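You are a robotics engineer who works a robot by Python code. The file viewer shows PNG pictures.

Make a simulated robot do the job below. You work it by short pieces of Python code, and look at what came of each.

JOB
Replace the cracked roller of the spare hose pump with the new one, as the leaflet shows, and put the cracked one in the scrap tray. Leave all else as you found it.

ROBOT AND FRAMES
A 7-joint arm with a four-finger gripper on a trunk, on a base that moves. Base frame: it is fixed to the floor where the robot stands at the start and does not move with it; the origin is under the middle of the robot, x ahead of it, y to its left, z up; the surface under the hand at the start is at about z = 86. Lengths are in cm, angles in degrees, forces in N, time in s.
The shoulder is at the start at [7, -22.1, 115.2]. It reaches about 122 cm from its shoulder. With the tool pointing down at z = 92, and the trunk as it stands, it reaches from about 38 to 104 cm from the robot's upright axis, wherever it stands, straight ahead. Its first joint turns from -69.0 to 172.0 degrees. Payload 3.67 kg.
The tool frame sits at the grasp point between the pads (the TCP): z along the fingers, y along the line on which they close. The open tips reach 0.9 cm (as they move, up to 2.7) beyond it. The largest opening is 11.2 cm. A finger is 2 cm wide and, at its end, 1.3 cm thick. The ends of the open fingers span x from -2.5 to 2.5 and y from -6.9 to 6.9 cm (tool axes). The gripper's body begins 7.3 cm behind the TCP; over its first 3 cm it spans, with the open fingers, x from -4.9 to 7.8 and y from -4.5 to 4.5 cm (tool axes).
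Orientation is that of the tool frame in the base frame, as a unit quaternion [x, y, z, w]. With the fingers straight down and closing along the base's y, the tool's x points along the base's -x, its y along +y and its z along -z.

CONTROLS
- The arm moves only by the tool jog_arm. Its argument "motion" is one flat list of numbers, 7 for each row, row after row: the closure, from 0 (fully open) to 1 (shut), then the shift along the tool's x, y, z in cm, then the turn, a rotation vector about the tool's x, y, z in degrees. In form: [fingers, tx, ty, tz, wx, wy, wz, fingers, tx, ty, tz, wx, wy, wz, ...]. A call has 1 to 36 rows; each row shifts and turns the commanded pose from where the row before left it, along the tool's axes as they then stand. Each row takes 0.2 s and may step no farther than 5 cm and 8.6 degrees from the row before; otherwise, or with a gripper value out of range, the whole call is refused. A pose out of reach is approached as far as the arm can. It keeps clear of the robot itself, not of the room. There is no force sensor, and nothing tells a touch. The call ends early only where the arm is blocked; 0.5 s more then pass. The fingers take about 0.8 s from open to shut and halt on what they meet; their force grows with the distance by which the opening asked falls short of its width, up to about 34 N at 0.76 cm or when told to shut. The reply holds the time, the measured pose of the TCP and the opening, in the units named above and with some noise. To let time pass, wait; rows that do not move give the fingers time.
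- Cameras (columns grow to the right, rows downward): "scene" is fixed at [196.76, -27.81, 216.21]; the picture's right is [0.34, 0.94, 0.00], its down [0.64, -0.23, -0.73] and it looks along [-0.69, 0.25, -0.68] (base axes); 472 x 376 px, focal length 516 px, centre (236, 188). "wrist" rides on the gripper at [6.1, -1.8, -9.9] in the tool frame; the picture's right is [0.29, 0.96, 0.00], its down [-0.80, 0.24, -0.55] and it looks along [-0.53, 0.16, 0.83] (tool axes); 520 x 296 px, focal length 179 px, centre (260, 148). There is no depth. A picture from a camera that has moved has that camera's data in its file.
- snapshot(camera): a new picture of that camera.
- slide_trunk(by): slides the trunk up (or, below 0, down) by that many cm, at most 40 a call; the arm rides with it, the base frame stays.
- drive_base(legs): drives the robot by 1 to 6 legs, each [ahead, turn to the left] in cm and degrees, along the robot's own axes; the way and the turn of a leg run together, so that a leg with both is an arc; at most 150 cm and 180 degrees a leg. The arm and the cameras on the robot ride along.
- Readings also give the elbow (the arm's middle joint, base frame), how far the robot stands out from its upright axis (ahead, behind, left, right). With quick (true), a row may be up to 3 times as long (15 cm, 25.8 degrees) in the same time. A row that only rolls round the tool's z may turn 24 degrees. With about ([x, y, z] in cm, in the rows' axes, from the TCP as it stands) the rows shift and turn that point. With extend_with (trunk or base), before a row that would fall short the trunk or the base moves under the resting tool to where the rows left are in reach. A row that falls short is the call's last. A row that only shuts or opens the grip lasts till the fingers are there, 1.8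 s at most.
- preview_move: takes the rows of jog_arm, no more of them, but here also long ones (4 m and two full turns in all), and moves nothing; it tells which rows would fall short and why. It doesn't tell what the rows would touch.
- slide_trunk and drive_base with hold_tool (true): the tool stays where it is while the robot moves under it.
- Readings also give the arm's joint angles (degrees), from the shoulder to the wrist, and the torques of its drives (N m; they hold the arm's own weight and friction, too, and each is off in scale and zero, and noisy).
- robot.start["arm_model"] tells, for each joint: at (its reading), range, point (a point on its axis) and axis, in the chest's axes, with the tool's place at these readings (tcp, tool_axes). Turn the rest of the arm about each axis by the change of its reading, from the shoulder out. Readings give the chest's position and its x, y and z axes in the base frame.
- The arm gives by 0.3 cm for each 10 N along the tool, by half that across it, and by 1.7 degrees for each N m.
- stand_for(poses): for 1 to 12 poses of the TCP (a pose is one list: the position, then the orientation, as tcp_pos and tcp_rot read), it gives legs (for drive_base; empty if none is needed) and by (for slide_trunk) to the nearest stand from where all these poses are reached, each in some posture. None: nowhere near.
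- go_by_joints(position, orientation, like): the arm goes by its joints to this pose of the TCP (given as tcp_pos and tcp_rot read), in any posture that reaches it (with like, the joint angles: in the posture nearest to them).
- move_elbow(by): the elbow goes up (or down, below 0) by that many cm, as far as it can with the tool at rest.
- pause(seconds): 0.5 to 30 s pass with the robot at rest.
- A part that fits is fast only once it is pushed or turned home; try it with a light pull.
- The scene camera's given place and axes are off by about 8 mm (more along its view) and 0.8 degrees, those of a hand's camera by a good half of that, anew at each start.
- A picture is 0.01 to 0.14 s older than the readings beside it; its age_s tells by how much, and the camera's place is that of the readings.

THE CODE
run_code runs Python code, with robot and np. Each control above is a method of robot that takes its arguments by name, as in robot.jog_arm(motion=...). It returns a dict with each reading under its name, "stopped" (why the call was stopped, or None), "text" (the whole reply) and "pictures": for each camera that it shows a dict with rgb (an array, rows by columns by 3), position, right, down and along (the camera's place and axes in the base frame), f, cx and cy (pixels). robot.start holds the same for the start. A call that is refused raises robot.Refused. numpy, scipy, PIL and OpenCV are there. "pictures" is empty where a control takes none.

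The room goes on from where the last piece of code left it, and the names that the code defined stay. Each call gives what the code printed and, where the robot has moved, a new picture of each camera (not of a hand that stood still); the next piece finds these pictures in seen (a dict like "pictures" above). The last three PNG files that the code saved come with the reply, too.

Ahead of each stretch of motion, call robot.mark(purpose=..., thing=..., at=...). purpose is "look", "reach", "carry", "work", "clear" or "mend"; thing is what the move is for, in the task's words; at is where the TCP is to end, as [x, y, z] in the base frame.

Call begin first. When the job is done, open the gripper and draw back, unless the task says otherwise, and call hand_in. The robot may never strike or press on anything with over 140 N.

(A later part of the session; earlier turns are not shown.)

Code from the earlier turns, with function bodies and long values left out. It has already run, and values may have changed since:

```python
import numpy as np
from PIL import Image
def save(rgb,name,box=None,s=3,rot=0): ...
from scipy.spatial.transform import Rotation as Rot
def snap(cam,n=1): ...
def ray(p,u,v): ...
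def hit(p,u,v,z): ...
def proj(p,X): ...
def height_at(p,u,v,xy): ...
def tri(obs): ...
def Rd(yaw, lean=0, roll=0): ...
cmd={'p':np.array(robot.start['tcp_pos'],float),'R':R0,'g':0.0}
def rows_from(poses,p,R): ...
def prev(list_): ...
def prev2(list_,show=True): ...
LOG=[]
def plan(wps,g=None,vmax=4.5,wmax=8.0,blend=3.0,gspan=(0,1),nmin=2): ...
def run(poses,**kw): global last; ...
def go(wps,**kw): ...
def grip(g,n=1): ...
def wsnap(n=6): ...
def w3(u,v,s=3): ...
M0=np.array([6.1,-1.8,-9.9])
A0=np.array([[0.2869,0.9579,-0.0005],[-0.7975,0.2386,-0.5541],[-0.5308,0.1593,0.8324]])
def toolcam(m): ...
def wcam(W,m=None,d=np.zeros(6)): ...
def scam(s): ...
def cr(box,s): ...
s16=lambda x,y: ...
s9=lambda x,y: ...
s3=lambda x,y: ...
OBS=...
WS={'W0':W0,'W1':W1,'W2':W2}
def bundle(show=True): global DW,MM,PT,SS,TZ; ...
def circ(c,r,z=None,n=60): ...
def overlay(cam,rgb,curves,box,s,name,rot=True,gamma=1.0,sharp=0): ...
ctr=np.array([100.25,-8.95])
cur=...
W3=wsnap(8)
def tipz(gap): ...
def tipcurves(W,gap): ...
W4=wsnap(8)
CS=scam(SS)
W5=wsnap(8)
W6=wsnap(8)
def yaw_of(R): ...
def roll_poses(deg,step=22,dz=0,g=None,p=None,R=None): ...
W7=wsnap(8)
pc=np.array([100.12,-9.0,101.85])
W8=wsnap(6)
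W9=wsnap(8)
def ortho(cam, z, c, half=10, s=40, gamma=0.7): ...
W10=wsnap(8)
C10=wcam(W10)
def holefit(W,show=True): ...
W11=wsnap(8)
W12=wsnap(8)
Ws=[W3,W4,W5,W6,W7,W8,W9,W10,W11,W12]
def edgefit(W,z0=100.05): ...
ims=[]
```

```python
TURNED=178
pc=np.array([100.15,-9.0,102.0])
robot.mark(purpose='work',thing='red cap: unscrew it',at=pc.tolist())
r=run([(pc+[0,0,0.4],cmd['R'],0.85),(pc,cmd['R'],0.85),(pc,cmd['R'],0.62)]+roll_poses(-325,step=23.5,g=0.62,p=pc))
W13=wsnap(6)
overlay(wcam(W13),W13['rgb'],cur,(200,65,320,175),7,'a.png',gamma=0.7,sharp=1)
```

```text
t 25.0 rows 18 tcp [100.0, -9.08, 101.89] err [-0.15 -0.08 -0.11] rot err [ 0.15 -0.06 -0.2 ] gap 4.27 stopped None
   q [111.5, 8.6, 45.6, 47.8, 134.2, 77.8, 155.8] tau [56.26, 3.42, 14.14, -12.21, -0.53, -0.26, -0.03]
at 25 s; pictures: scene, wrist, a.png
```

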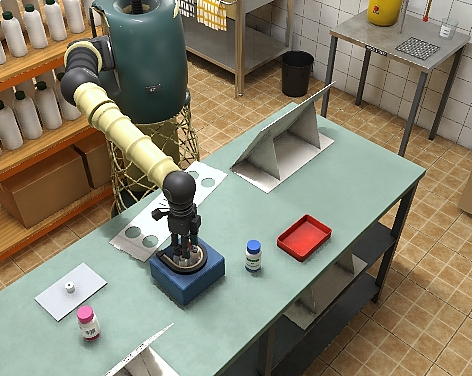

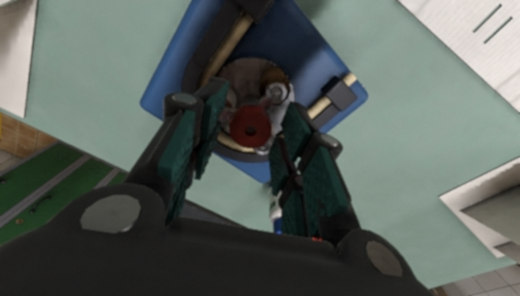

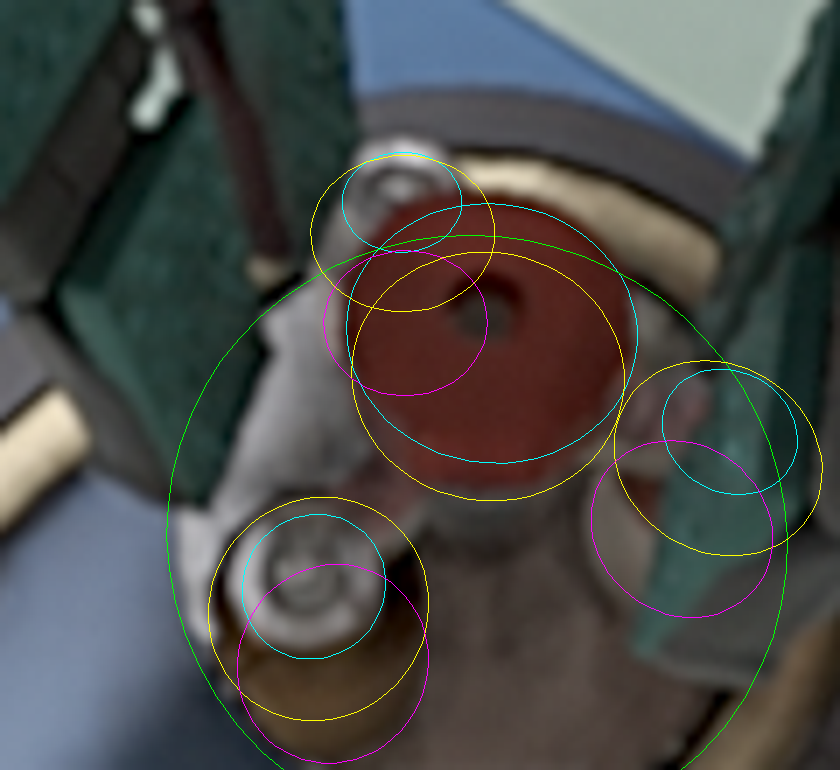

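```python
pc=np.array([100.17,-8.95,102.0])
r=run([(pc,cmd['R'],0.85)])
W14=wsnap(4)
r=run(roll_poses(325,step=23.5,dz=0.5),quick=True); TURNED+=325
W15=wsnap(8)
ims=[]
for W in (W10,W14,W15):
    overlay(C10,W['rgb'],[],(222,60,282,155),9,'t.png',gamma=0.6,sharp=1); ims.append(np.array(Image.open('t.png')))
Image.fromarray(np.hstack(ims)).save('t.png')
```

```text
t 26.0 rows 1 tcp [100.16, -9.08, 101.96] err [-0.01 -0.13 -0.04] rot err [ 0.1   0.05 -0.2 ] gap 2.74 stopped None
   q [111.4, 8.5, 45.7, 47.6, 134.2, 78.0, 155.8] tau [53.67, -2.11, 15.64, -11.37, 0.4, -0.3, -0.05]
t 29.6 rows 15 tcp [100.13, -9.09, 102.12] err [-0.04 -0.14 -0.38] rot err [ 0.13 -0.1  -0.07] gap 2.74 stopped None
   q [101.2, 14.3, 75.7, 47.9, 105.8, 88.8, -162.8] tau [62.8, -1.25, 21.4, -6.24, 0.11, -0.81, 0.12]
at 30 s; pictures: scene, wrist, t.png
```

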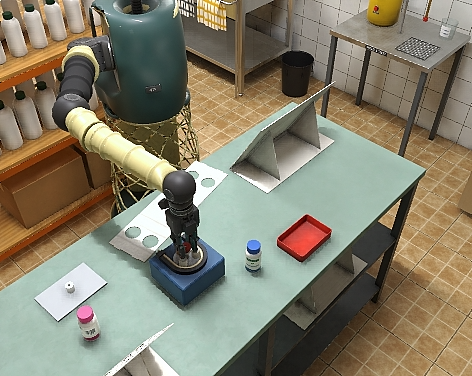

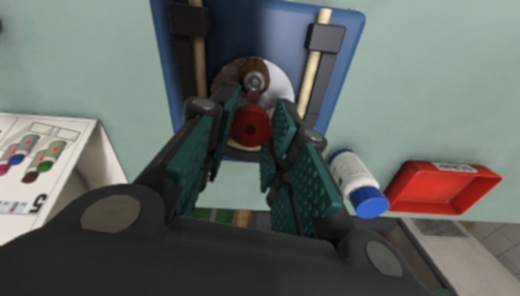

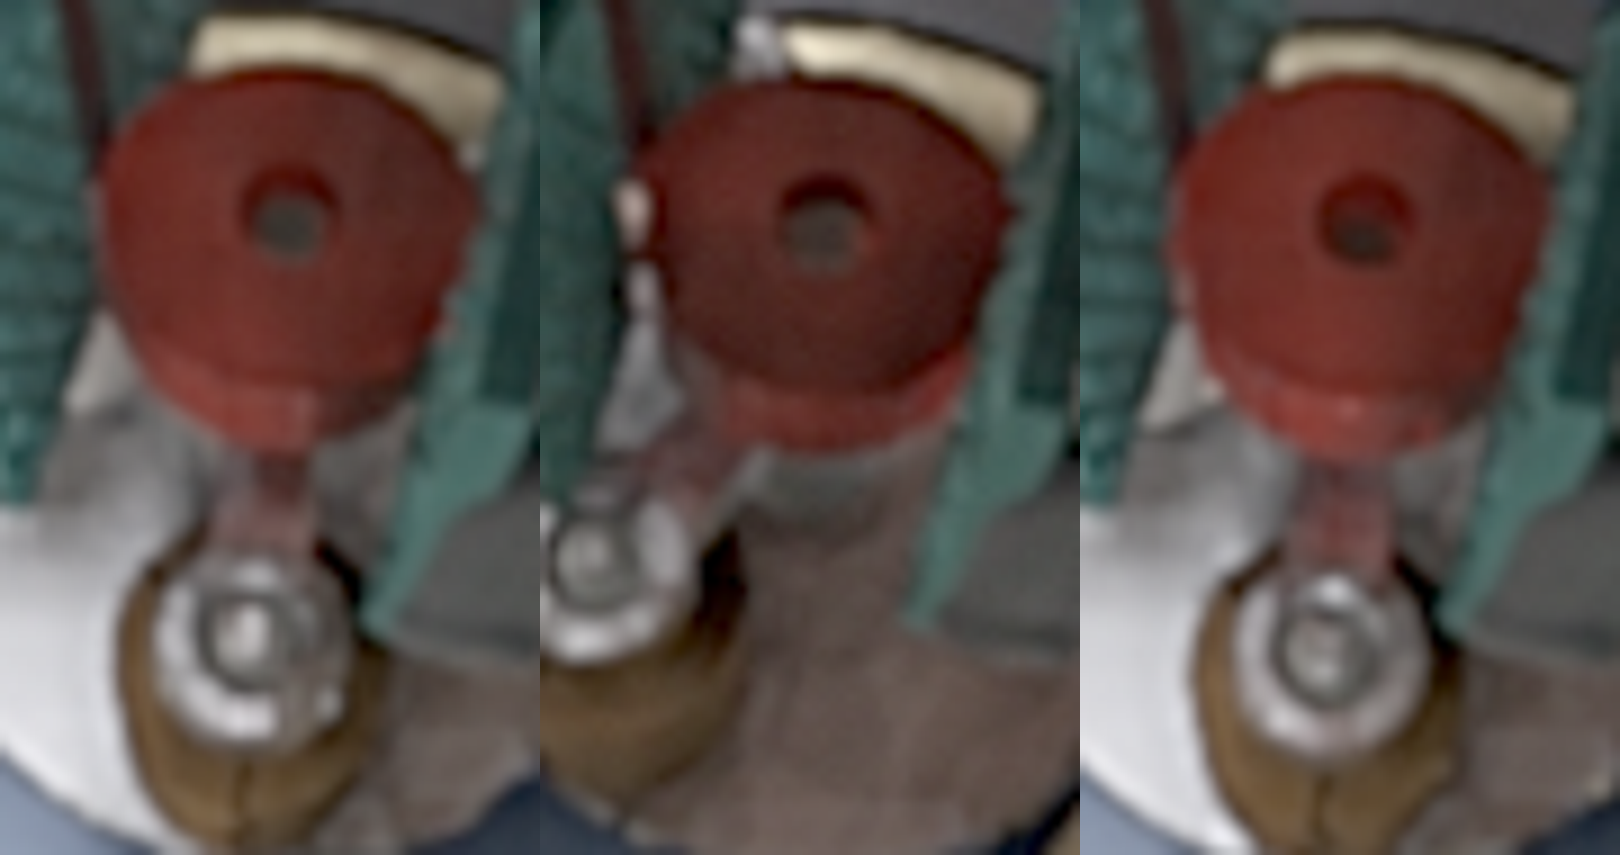

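```python
p=cmd['p'].copy()
r=run([(p+[0,0,0.3],cmd['R'],0.85),(p+[0,0,0.6],cmd['R'],0.85),(p+[0,0,0.6],cmd['R'],0.85)])
W16=wsnap(6)
ims=[]
for W in (W15,W16):
    overlay(C10,W['rgb'],[],(222,60,282,155),7,'t.png',gamma=0.6,sharp=1); ims.append(np.array(Image.open('t.png')))
Image.fromarray(np.hstack(ims)).save('t.png')
```

```text
t 30.3 rows 3 tcp [100.14, -9.09, 102.12] err [-0.03 -0.14 -0.98] rot err [0.   0.   0.17] gap 2.74 stopped None
   q [101.3, 14.4, 75.7, 48.1, 105.8, 88.9, -162.9] tau [73.0, 1.14, 24.4, -6.97, -0.31, -0.71, -0.25]
at 30 s; pictures: scene, wrist, t.png
```

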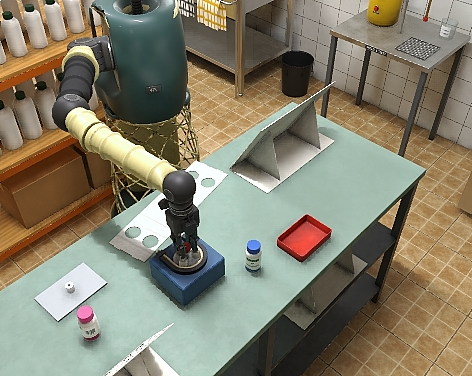

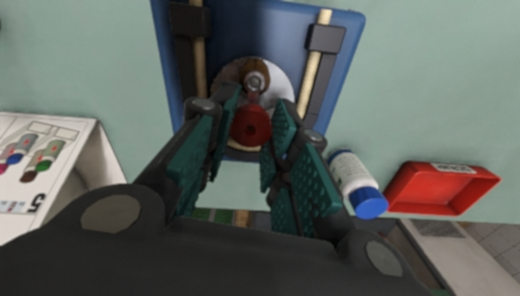

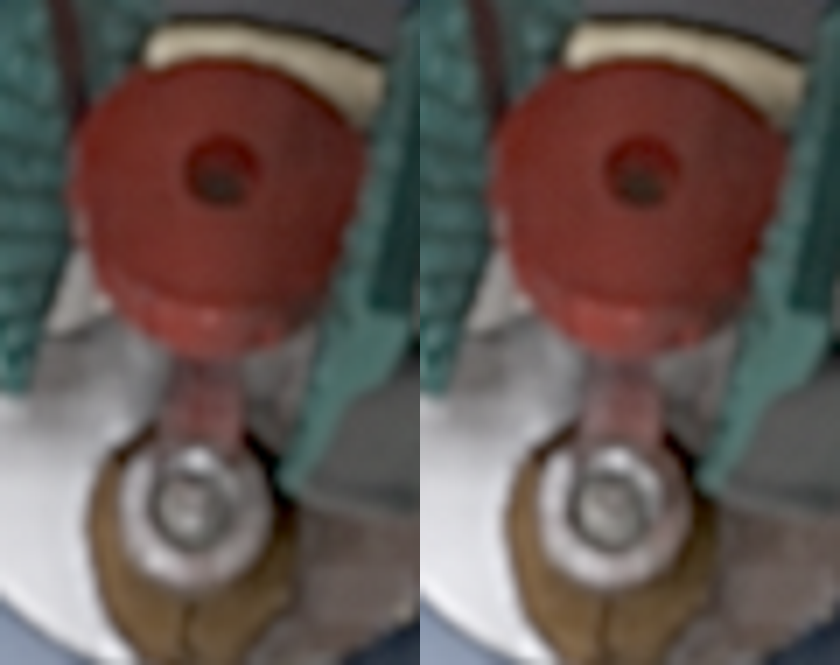

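```python
def side(Wl,s=7):
    ims=[]
    for W in Wl:
        overlay(C10,W['rgb'],[],(222,60,282,155),s,'t.png',gamma=0.6,sharp=1); ims.append(np.array(Image.open('t.png')))
    Image.fromarray(np.hstack(ims)).save('t.png')
pc=np.array([100.17,-8.97,102.15])
r=run([(pc+[0,0,0.4],cmd['R'],0.85),(pc,cmd['R'],0.85),(pc,cmd['R'],0.64)]+roll_poses(-330,step=23.5,g=0.64,p=pc))
r=run([(pc,cmd['R'],0.85)])
W17=wsnap(4)
r=run(roll_poses(330,step=23.5,dz=0.95),quick=True); TURNED+=330
W18=wsnap(8); side([W15,W17,W18])
```

```text
t 34.7 rows 19 tcp [100.16, -8.98, 102.32] err [-0.01 -0.01  0.17] rot err [ 0.04 -0.11 -0.33] gap 4.06 stopped None
   q [111.3, 8.6, 46.3, 47.6, 133.5, 78.2, 161.2] tau [54.31, 1.88, 13.3, -13.71, -0.42, 0.23, 0.05]
t 35.2 rows 1 tcp [100.19, -8.86, 102.16] err [0.02 0.11 0.01] rot err [ 0.04 -0.11  0.03] gap 2.8 stopped None
   q [111.3, 8.6, 46.3, 47.5, 133.4, 78.2, 160.7] tau [54.59, 3.33, 13.68, -10.76, -0.34, 0.1, -0.11]
t 38.8 rows 16 tcp [100.2, -9.13, 102.27] err [ 0.03 -0.16 -0.83] rot err [-0.11 -0.01  0.17] gap 2.8 stopped None
   q [101.2, 14.1, 75.7, 47.5, 105.8, 89.1, -163.3] tau [70.43, 3.72, 23.29, -8.38, -1.02, -0.87, 0.02]
at 39 s; pictures: scene, wrist, t.png
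```

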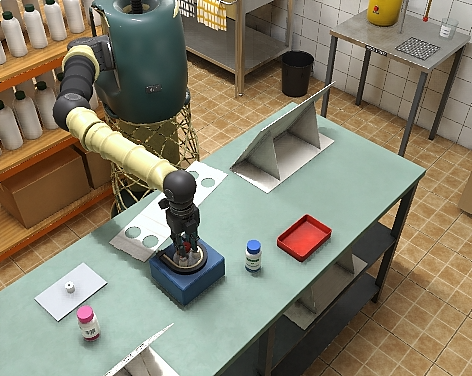

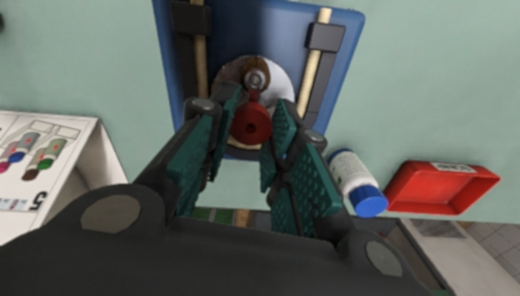

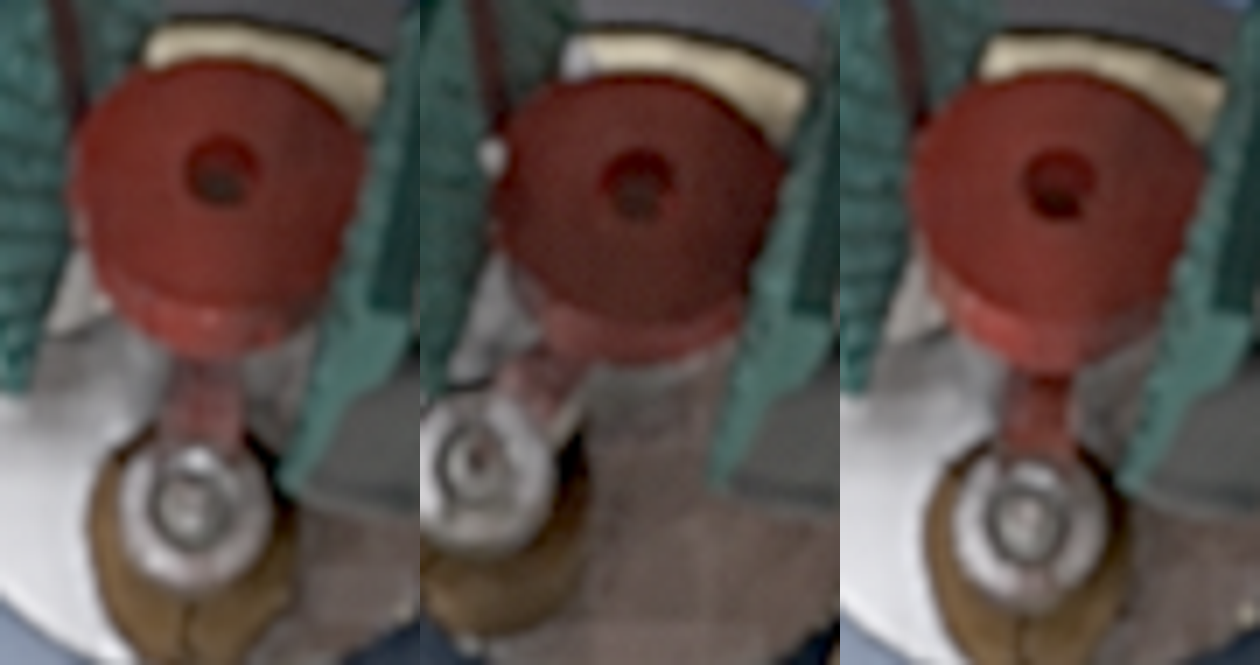

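```python
def unscrew(z,deg=330,dz=0.95):
    global TURNED
    pc=np.array([100.17,-8.97,z])
    r=run([(pc+[0,0,0.4],cmd['R'],0.85),(pc,cmd['R'],0.85),(pc,cmd['R'],0.64)]+roll_poses(-deg,step=23.5,g=0.64,p=pc)+[(pc,Rot.from_euler('z',-deg,degrees=True)*cmd['R'],0.85)])
    Wa=wsnap(4)
    r=run(roll_poses(deg,step=23.5,dz=dz),quick=True); TURNED+=deg
    return Wa,wsnap(8)
W19,W20=unscrew(102.25); side([W18,W19,W20])
```

```text
t 43.6 rows 20 tcp [100.13, -9.07, 102.27] err [-0.04 -0.1   0.02] rot err [ 0.   -0.   -0.23] gap 2.74 stopped None
   q [111.2, 8.7, 46.7, 47.5, 133.1, 78.5, 161.1] tau [55.01, 3.61, 14.66, -12.52, -0.17, 0.11, -0.18]
t 47.2 rows 16 tcp [100.04, -9.03, 102.53] err [-0.13 -0.06 -0.67] rot err [ 0.    0.   -0.05] gap 2.74 stopped None
   q [101.1, 14.2, 76.4, 47.6, 105.2, 89.5, -162.9] tau [68.52, 1.06, 23.87, -7.64, -0.87, -1.04, -0.16]
at 47 s; pictures: scene, wrist, t.png
```

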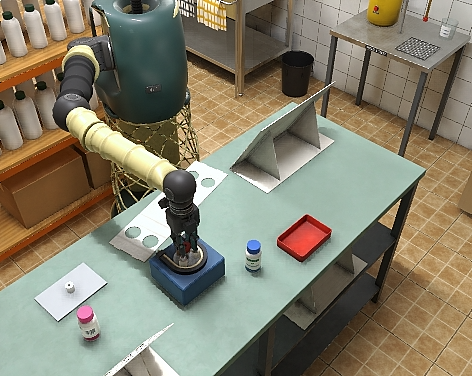

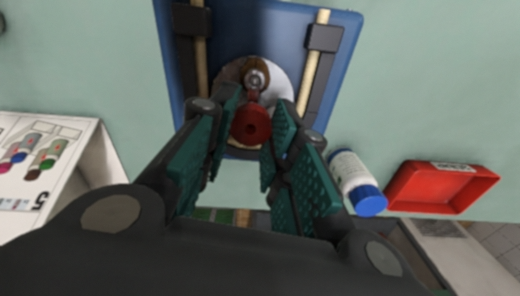

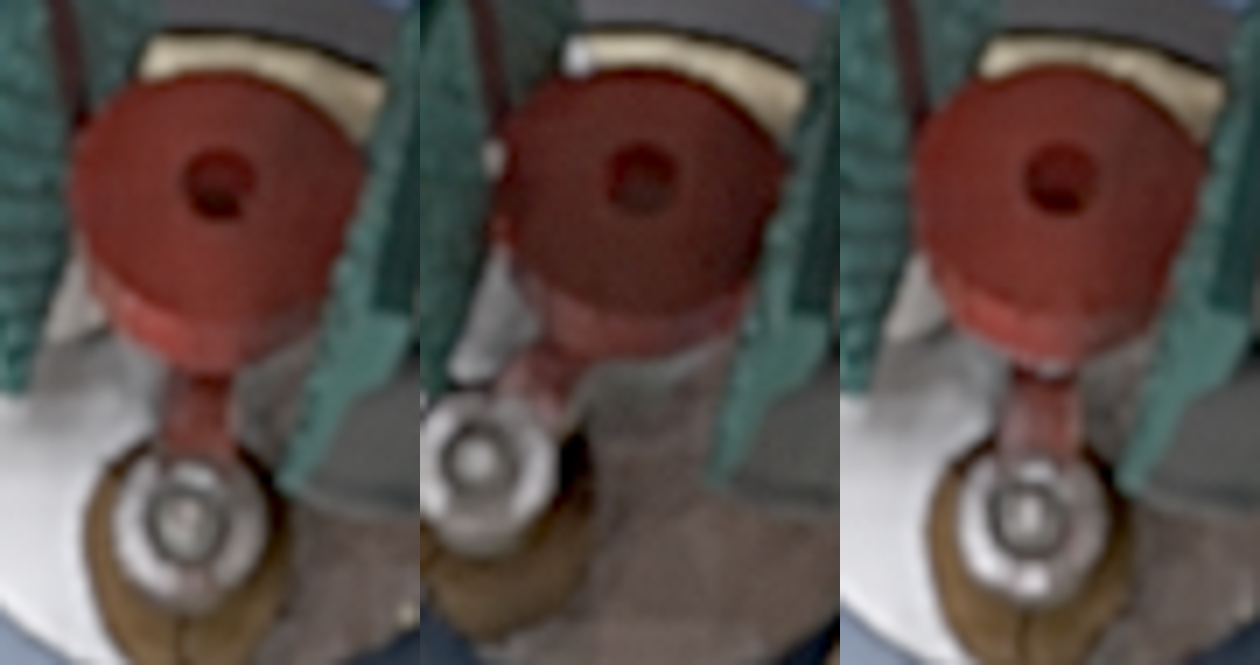

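```python
W21,W22=unscrew(102.45); side([W20,W21,W22])
```

```text
t 52.0 rows 20 tcp [100.14, -8.84, 102.53] err [-0.03  0.13  0.08] rot err [-0.11 -0.04 -0.08] gap 2.8 stopped None
   q [111.4, 8.6, 46.7, 47.4, 133.0, 78.6, 161.1] tau [54.43, -0.09, 15.35, -11.43, 0.2, 0.22, -0.08]
t 55.8 rows 16 tcp [100.17, -8.97, 103.31] err [ 0.    0.   -0.09] rot err [ 0.01 -0.11 -0.18] gap 2.8 stopped None
   q [101.4, 14.2, 76.8, 47.4, 105.1, 89.8, -162.9] tau [54.94, 1.77, 17.75, -5.78, -0.15, 0.03, -0.03]
at 56 s; pictures: scene, wrist, t.png
```

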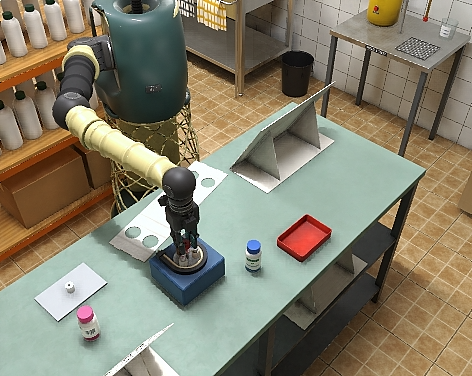

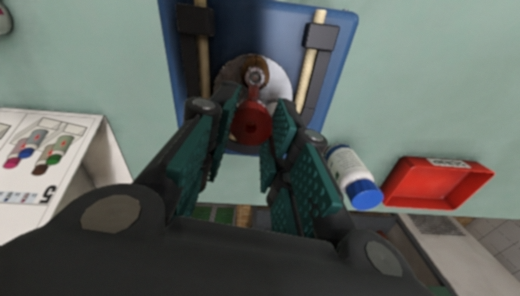

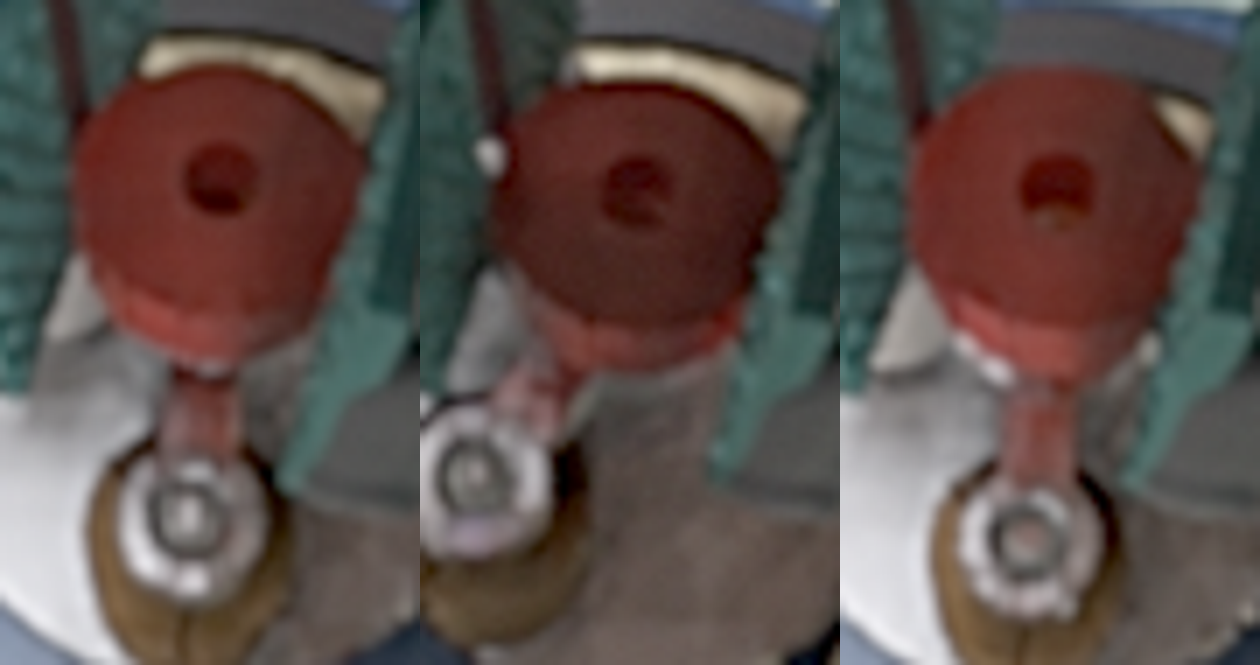

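```python
robot.mark(purpose='carry',thing='red nut: set it on the bench beside the pump',at=[91,-29,89.0])
r=go([([100.17,-8.97,105.3],Rd(15)),([91.5,-28,104],Rd(-10)),([91,-29,91],Rd(-10))],blend=3.0)
W23=wsnap(8); S23=snap('scene',8)
save(W23['rgb'],'a.png',s=3,rot=180)
overlay(CS,S23['rgb'],cur[3:],(168,236,206,274),30,'b.png',rot=False)
save(W7['rgb'],'c.png',s=3,rot=180)
```

```text
t 58.2 rows 10 tcp [91.03, -29.07, 90.62] err [ 0.03 -0.07 -0.38] rot err [ 0.   0.  -0.1] gap 2.8 stopped None
   q [100.3, 38.2, 69.3, 73.9, 101.8, 78.7, -136.9] tau [47.83, -2.25, 21.34, -4.99, -0.42, -0.11, 0.0]
at 58 s; pictures: scene, wrist, a.png, b.png, c.png
```

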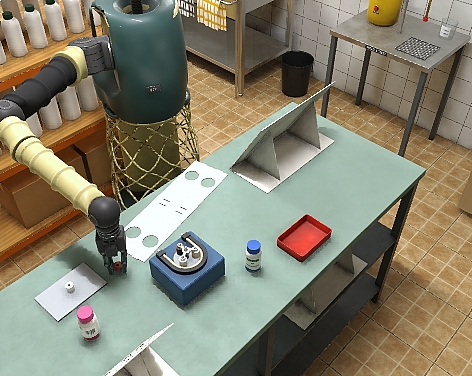

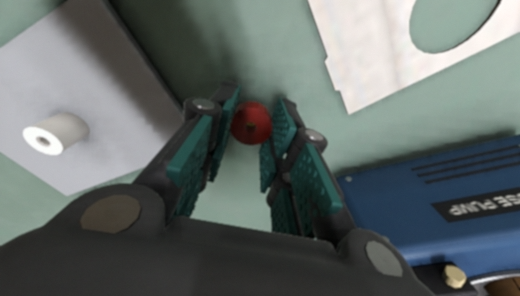

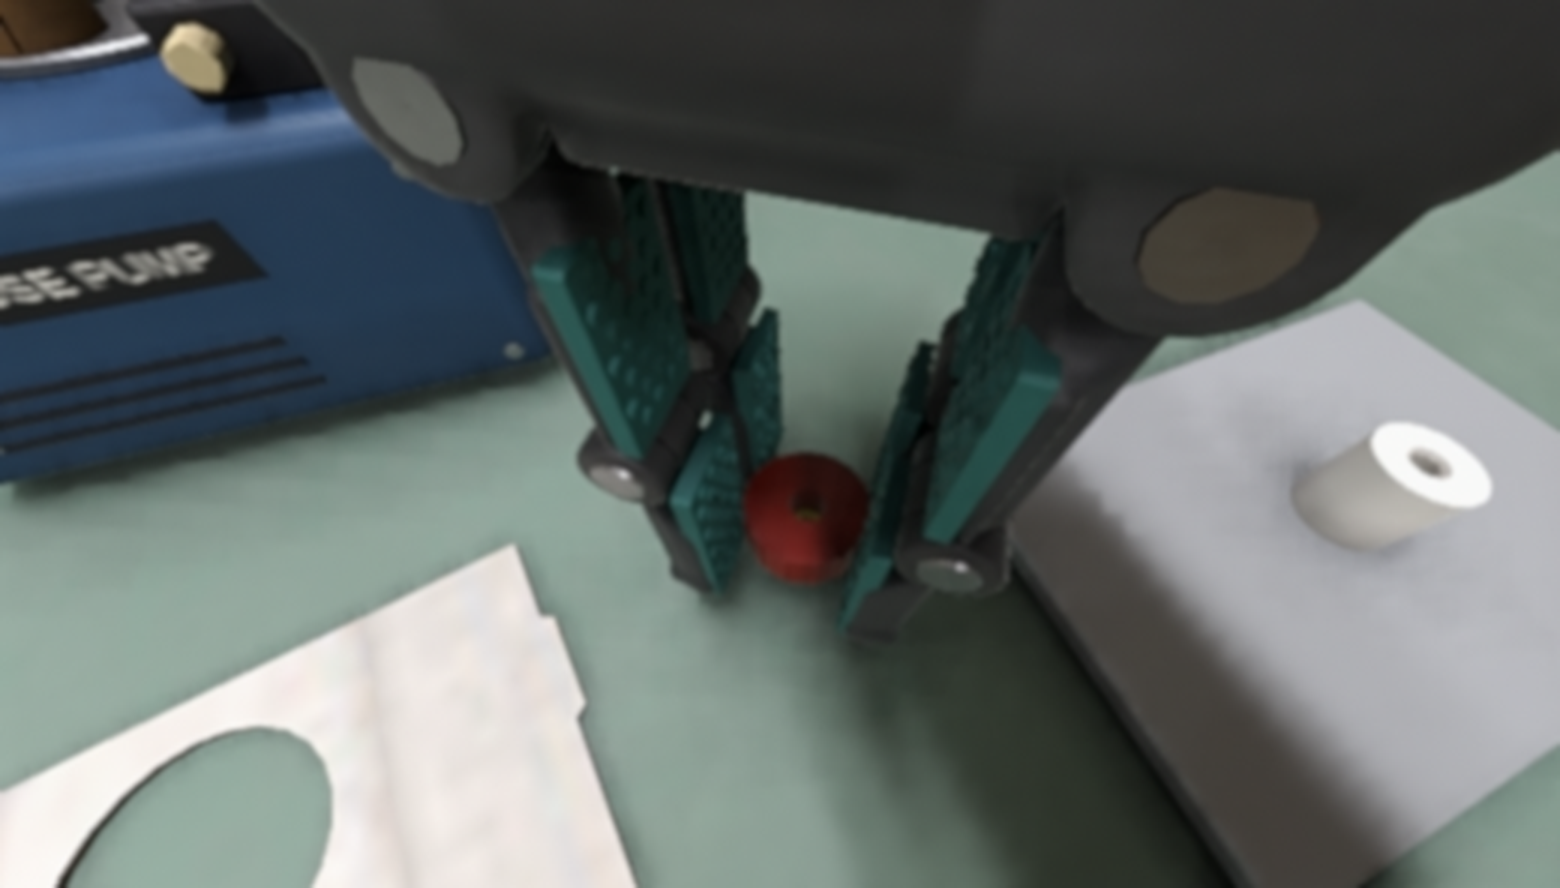

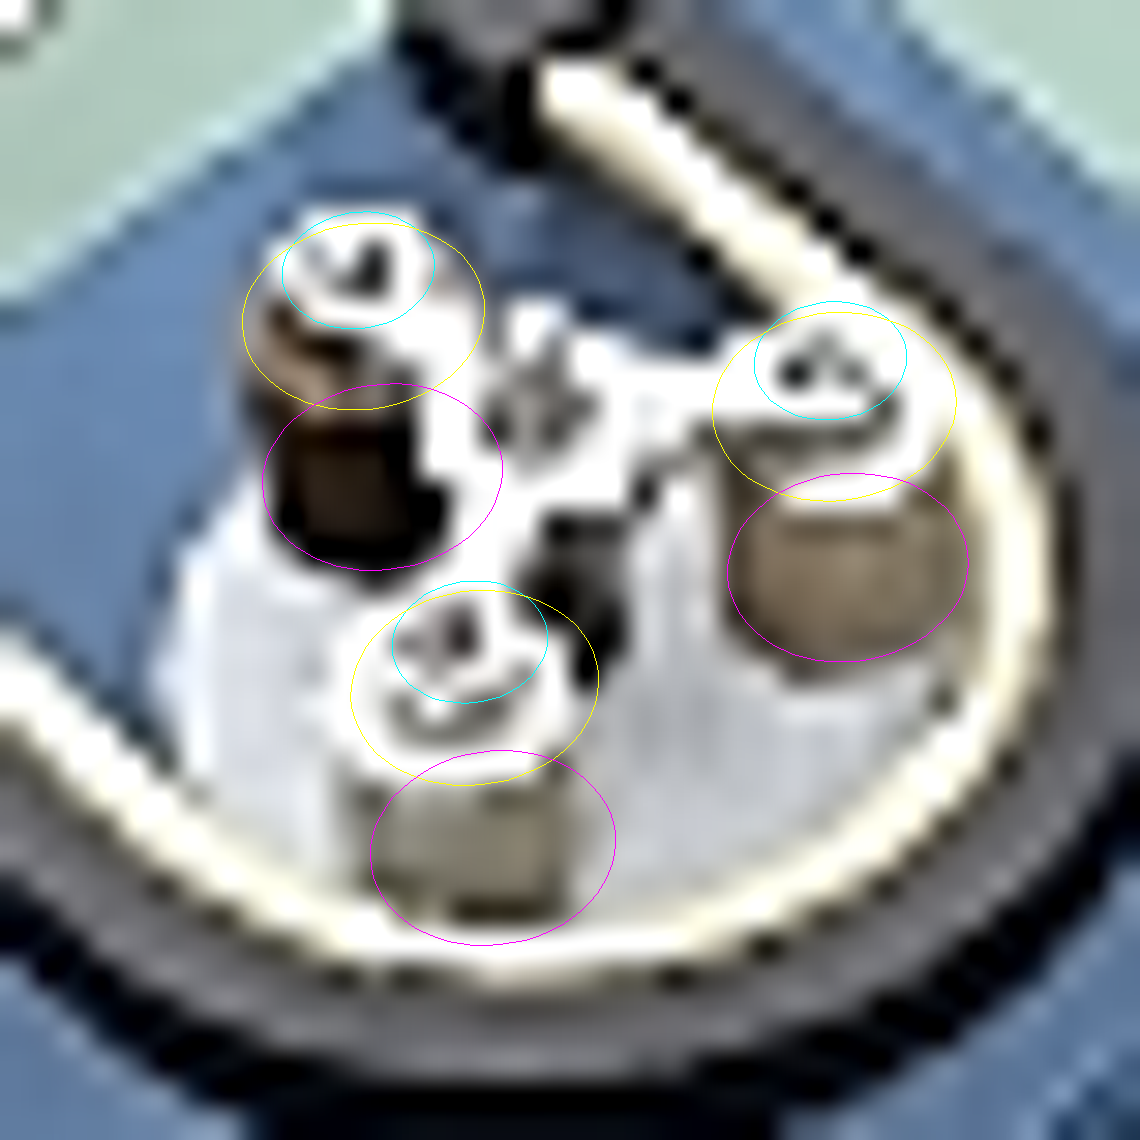

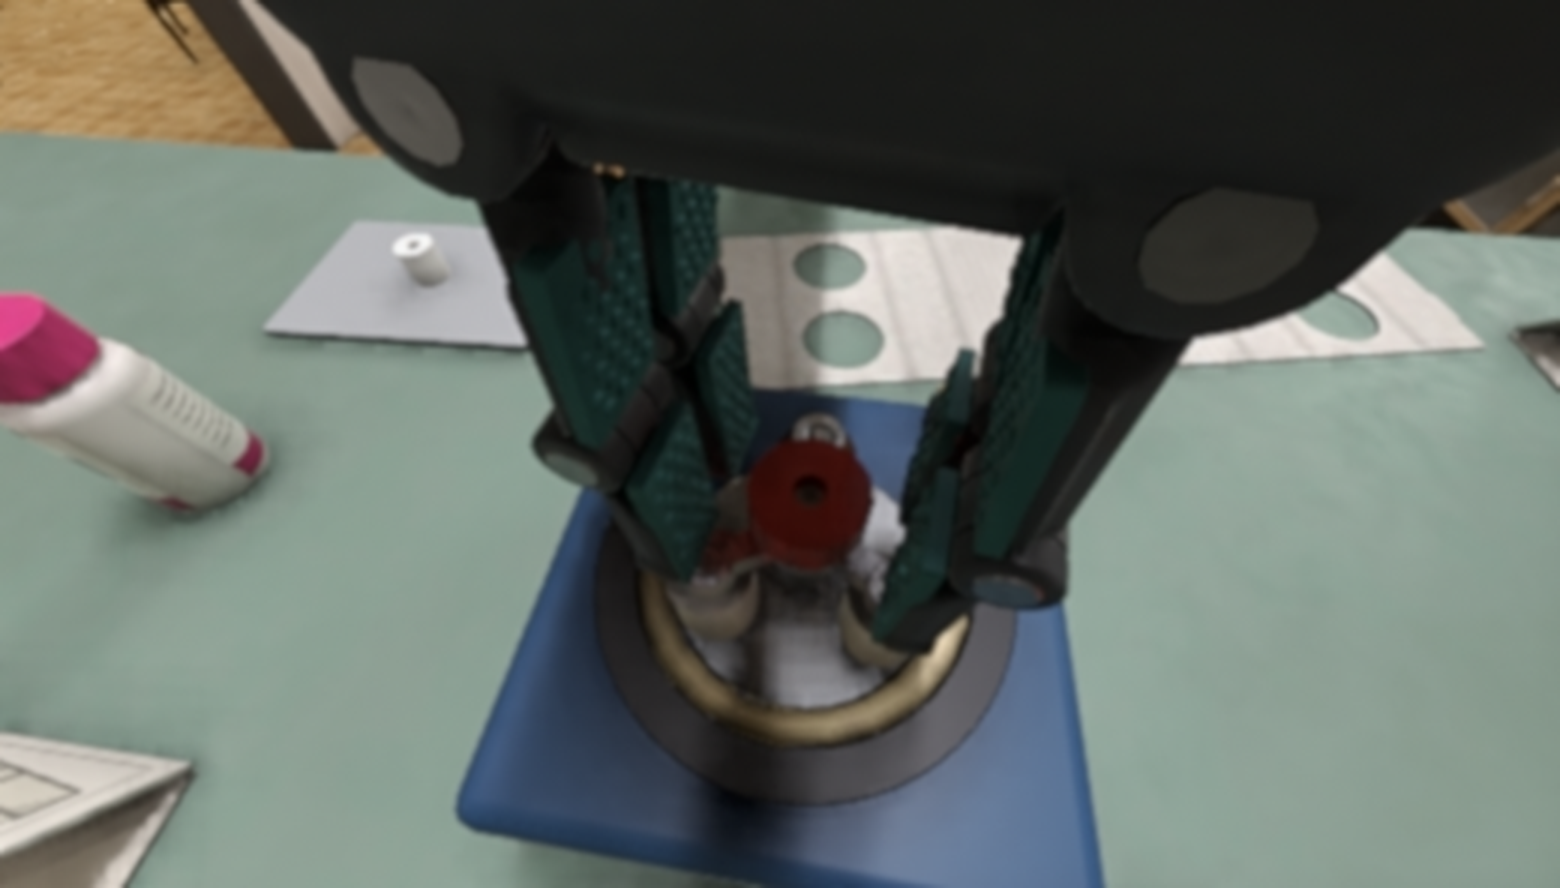

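```python
def pose_from_pic(W):
    Rc=np.array([W['right'],W['down'],W['along']]).T
    R=Rot.from_matrix(Rc@np.linalg.inv(A0.T))
    return np.array(W['position'])-R.apply(M0),R
def attach(W,reading=None):
    p,R=pose_from_pic(W)
    if reading is None:
        c=[l[1] for l in LOG if np.allclose(l[0]['p'],W['cmd']['p']) and (l[0]['R']*W['cmd']['R'].inv()).magnitude()<1e-6 and l[0]['g']==W['cmd']['g']]
        reading=c[0] if c else robot.start
    p2=np.array(reading['tcp_pos']); R2=Rot.from_quat(reading['tcp_rot'])
    W['cmd0']=W.get('cmd0',W['cmd']); W['pose']={'p':(p+p2)/2,'R':Rot.concatenate([R,R2]).mean()}
    return (p-p2).round(2),np.degrees((R*R2.inv()).as_rotvec()).round(2)
for n in (0,1,2,3,4,7,8,9,10,13,15,22,23): print(n,attach(globals()['W%d'%n]),(globals()['W%d'%n]['pose']['p']-globals()['W%d'%n]['cmd']['p']).round(2))
def wcam(W,m=None,d=np.zeros(6)):
    m=MM if m is None else m
    t=toolcam(m); R=Rot.from_rotvec(np.radians(d[3:]))*W['pose']['R']; p=W['pose']['p']+d[:3]
    return dict(position=p+R.apply(t['position']),right=R.apply(t['right']),down=R.apply(t['down']),along=R.apply(t['along']),f=179.1,cx=260.,cy=148.,rgb=W['rgb'])
_ws=wsnap
def wsnap(n=6):
    W=_ws(n); attach(W,last); return W
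WS.update(W7=W7,W23=W23,W3=W3)
c10=cr((200,65,320,175),10)
OBS['newtop']=[('W23',w3(1430,464)),('W7',w3(413,245)),('S',s3(208,856))]
OBS['mat3']=[('W23',w3(1360,299)),('W7',w3(264,328)),('S',s3(175,961))]
OBS['mat4']=[('W7',w3(355,221)),('S',s3(105,897))]
OBS['card2']=[('W23',w3(515,544)),('S',s3(433,785))]
OBS['card'].append(('W7',w3(1484,347)))
OBS['pinC'].append(('W3',c10(641,930)))
OBS['cap'].append(('W3',c10(696,450)))
bundle()
```

```text
0 (array([ 0.2 , -0.19,  0.17]), array([-0., -0.,  0.])) [ 0.1  -0.09  0.08]
1 (array([-0.07, -0.  , -0.04]), array([-0.08,  0.01,  0.04])) [0.01 0.18 0.2 ]
2 (array([-0.07, -0.16,  0.01]), array([-0.04,  0.04,  0.05])) [-0.01 -0.01  0.22]
3 (array([-0.01,  0.12,  0.22]), array([-0.12, -0.04,  0.12])) [ 0.05 -0.03  0.14]
4 (array([0.06, 0.02, 0.19]), array([-0.03,  0.12,  0.05])) [ 0.02 -0.07  0.12]
7 (array([-0.02,  0.04,  0.03]), array([0.03, 0.03, 0.05])) [ 0.02 -0.08  0.04]
8 (array([-0.02,  0.05,  0.02]), array([-0.02,  0.01,  0.13])) [ 0.1  -0.06  0.04]
9 (array([ 0.1 , -0.02,  0.21]), array([-0.02,  0.01,  0.21])) [-0.08  0.09  0.06]
10 (array([0.06, 0.05, 0.07]), array([0.08, 0.01, 0.05])) [-0.06 -0.04  0.11]
13 (array([ 0.18, -0.07,  0.14]), array([0.03, 0.02, 0.07])) [-0.06 -0.11 -0.04]
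15 (array([ 0.01, -0.06,  0.02]), array([-0.01,  0.09, -0.02])) [-0.03 -0.17 -0.37]
22 (array([-0.01, -0.15,  0.22]), array([ 0.15, -0.11,  0.08])) [-0.   -0.08  0.02]
23 (array([0.05, 0.07, 0.11]), array([-0.09, -0.  ,  0.27])) [ 0.05 -0.04 -0.33]
cost 26.92393283048826 mount [-0.22  0.64  0.31 -0.15 -0.1  -0.66] [0.05 0.04 0.08 0.13 0.21 0.15] scene [ 0.05  0.71 -0.04 -0.31 -0.56  0.77] tips {'a': np.float64(2.371401413496454), 'o': np.float64(0.8935289485982459)}
pinL [100.39  -6.11  98.51] [0.09 0.08 0.2 ] [[-0.1, -0.6], [0.0, 0.3], [0.3, -0.1]]
pinR [102.61 -10.39  98.64] [0.11 0.07 0.21] [[-0.1, -0.0], [0.2, -0.1]]
pinC [ 97.72 -10.22  98.63] [0.07 0.06 0.25] [[-0.0, -0.1], [-0.1, 0.0], [0.1, 0.1]]
cap [100.31  -8.92 100.27] [0.09 0.07 0.21] [[-0.2, 0.2], [0.2, -0.2], [0.1, -0.2]]
hoseL [91.4  -8.42 95.78] [0.07 0.07 0.24] [[-0.1, -0.1], [0.1, 0.1], [-0.0, 0.2]]
hoseR [ 95.54 -16.45  95.95] [0.06 0.08 0.23] [[-0.1, 0.2], [0.1, -0.1], [-0.3, 0.1]]
blkR1 [ 97.23 -17.65  95.96] [0.11 0.16 0.49] [[-0.2, -0.7], [0.2, 0.4]]
blkR2 [ 97.27 -14.47  97.03] [0.1  0.09 0.39] [[0.2, 1.0], [-0.1, -0.5]]
blkL1 [91.49 -6.61 96.45] [0.07 0.09 0.28] [[0.1, 0.6], [-0.1, -0.4]]
blkL2 [92.96 -5.86 96.45] [0.06 0.1  0.28] [[0.0, 0.0], [-0.0, -0.0]]
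trayA [90.7  35.17 89.23] [0.18 0.27 0.26] [[0.0, -0.1], [-0.2, 0.0], [0.0, -0.7]]
trayB [100.09  40.06  89.15] [0.18 0.22 0.24] [[0.1, -0.1], [0.2, -0.0], [-0.1, 0.2], [-0.0, 1.4]]
trayC [106.41  26.19  89.16] [0.24 0.21 0.28] [[-0.1, -0.1], [0.1, -0.0]]
trayD [97.3  21.47 89.03] [0.16 0.18 0.23] [[-0.1, -2.8], [-0.1, 0.3], [0.1, -0.1]]
stand [73.73 27.87 86.03] [0.29 0.34 0.38] [[0.1, 0.0], [-0.0, 0.2]]
card [59.65 17.43 86.07] [0.15 0.13 0.22] [[0.1, 0.1], [-0.2, -0.0], [0.0, 0.0]]
leaf [ 70.51  25.82 112.19] [0.19 0.1  0.18] [[0.1, 0.1], [-0.3, 0.1]]
newtop [ 93.9  -43.96  89.07] [0.11 0.15 0.15] [[0.0, -0.0], [0.1, 0.0], [0.0, -0.1]]
mat3 [103.34 -48.59  86.57] [0.14 0.15 0.16] [[-0.0, 0.0], [-0.0, 0.1], [0.1, 0.2]]
mat4 [ 93.34 -54.52  86.49] [0.18 0.24 0.22] [[0.1, -0.2], [-0.1, -0.3]]
card2 [ 90.14 -20.91  86.08] [0.09 0.12 0.21] [[0.0, -0.0], [-0.1, 0.1]]
[[-0.2, -0.9], [-0.5, -0.1], [-0.2, -0.4], [-0.5, 0.8], [0.5, 0.5], [-0.5, 0.9], [0.9, -0.2], [0.4, 1.1], [0.2, -0.8], [-0.5, 0.1], [0.7, -0.9], [0.0, 0.5], [0.5, -0.3], [-0.5, 0.7], [0.0, -0.8], [-0.3, 0.3]]
at 58 s; pictures: none, as the robot has not moved
```

```python
r=go([([91,-29,88.85],Rd(-10))],vmax=0.7)
W24=wsnap(6); side([W22,W23,W24])
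print(W24['pose']['p'])
```

```text
t 59.6 rows 6 tcp [91.1, -28.95, 89.2] err [0.1  0.05 0.35] rot err [-0.13 -0.22  0.02] gap 2.8 stopped None
   q [99.4, 38.1, 69.0, 73.9, 101.4, 77.6, -136.8] tau [38.38, 0.06, 17.94, -1.88, -0.01, -0.07, 0.07]
[ 91.0375986  -28.96495773  89.24762319]
at 60 s; pictures: scene, wrist, t.png
```

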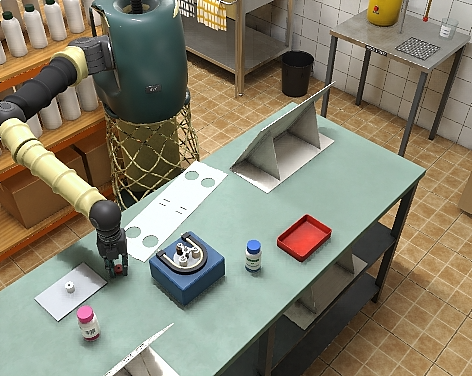

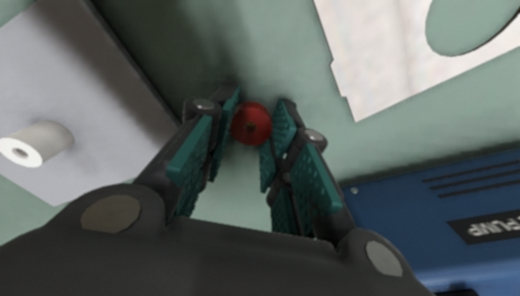

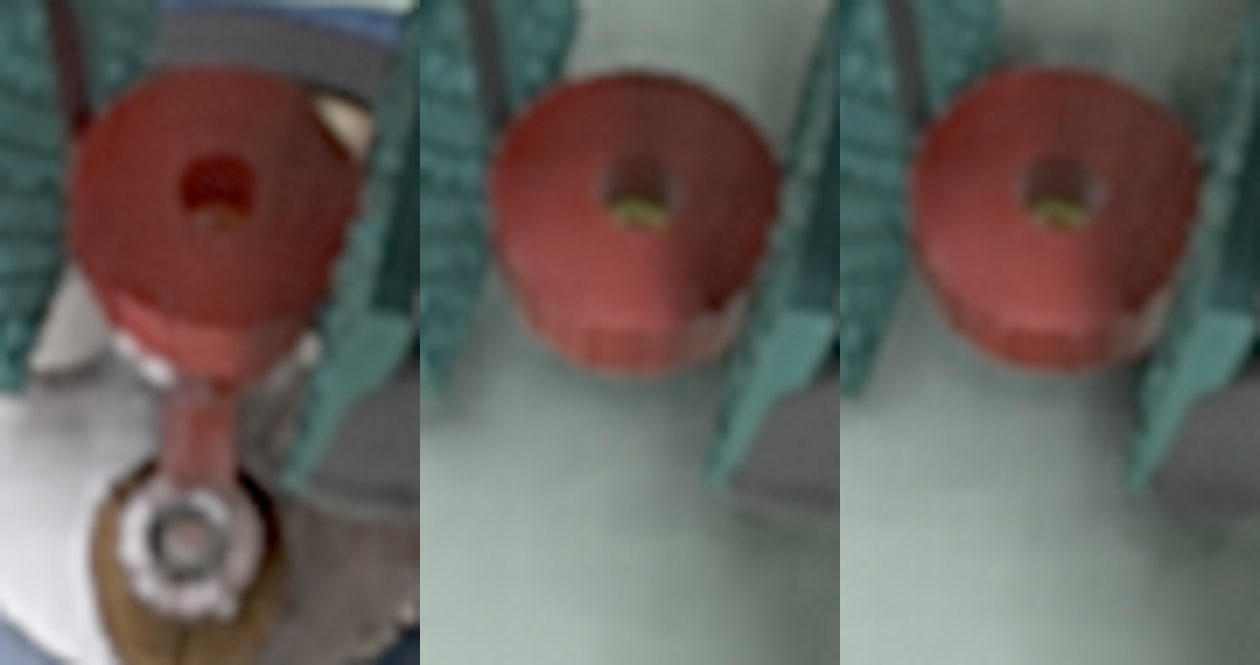

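```python
CAP_REST=dict(p=np.array([91.03,-28.98,89.25]),R=Rd(-10))
robot.mark(purpose='clear',thing='red nut',at=[91,-29,95])
r=run([(np.array([91,-29,89.2]),cmd['R'],0.62)])
W25=wsnap(6)
robot.mark(purpose='reach',thing='spider that holds the rollers',at=[99.0,-8.2,100.3])
r=go([([91,-29,96],Rd(-12)),([92,-25,104],Rd(-18)),([99.0,-8.2,104.3],Rd(-32.6))],g=0.32,gspan=(0.3,0.9),blend=3.5)
W26=wsnap(8); C26=wcam(W26)
pins=[PT[n]+[-0.08,-0.03,0] for n in ('pinL','pinR','pinC')]; ctr=np.mean(pins,0)[:2]
def model(zr=98.55,zt=97.75,zb=95.25):
    c=[]
    for p in pins: c+=[(circ(p,0.8,zr),'cyan'),(circ(p,1.2,zt),'yellow'),(circ(p,1.2,zb),'magenta')]
    return c
overlay(C26,W26['rgb'],model(),(205,55,315,165),11,'a.png',gamma=0.7,sharp=1)
overlay(C26,W26['rgb'],[],(205,55,315,165),11,'b.png',gamma=0.7,sharp=1.5)
```

```text
t 60.5 rows 1 tcp [91.03, -28.9, 88.92] err [ 0.03  0.1  -0.28] rot err [ 0.12  0.1  -0.1 ] gap 4.23 stopped None
   q [99.3, 38.1, 69.0, 74.0, 101.5, 77.6, -136.8] tau [48.78, -1.26, 21.73, -4.61, -0.32, -0.06, -0.01]
t 63.0 rows 10 tcp [98.86, -8.18, 104.14] err [-0.14  0.02 -0.16] rot err [-0.22  0.06  0.19] gap 7.54 stopped None
   q [104.3, 14.4, 71.9, 50.5, 109.6, 88.2, -114.1] tau [55.56, 1.64, 17.86, -6.57, -0.54, -0.15, 0.08]
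at 63 s; pictures: scene, wrist, a.png, b.png
```

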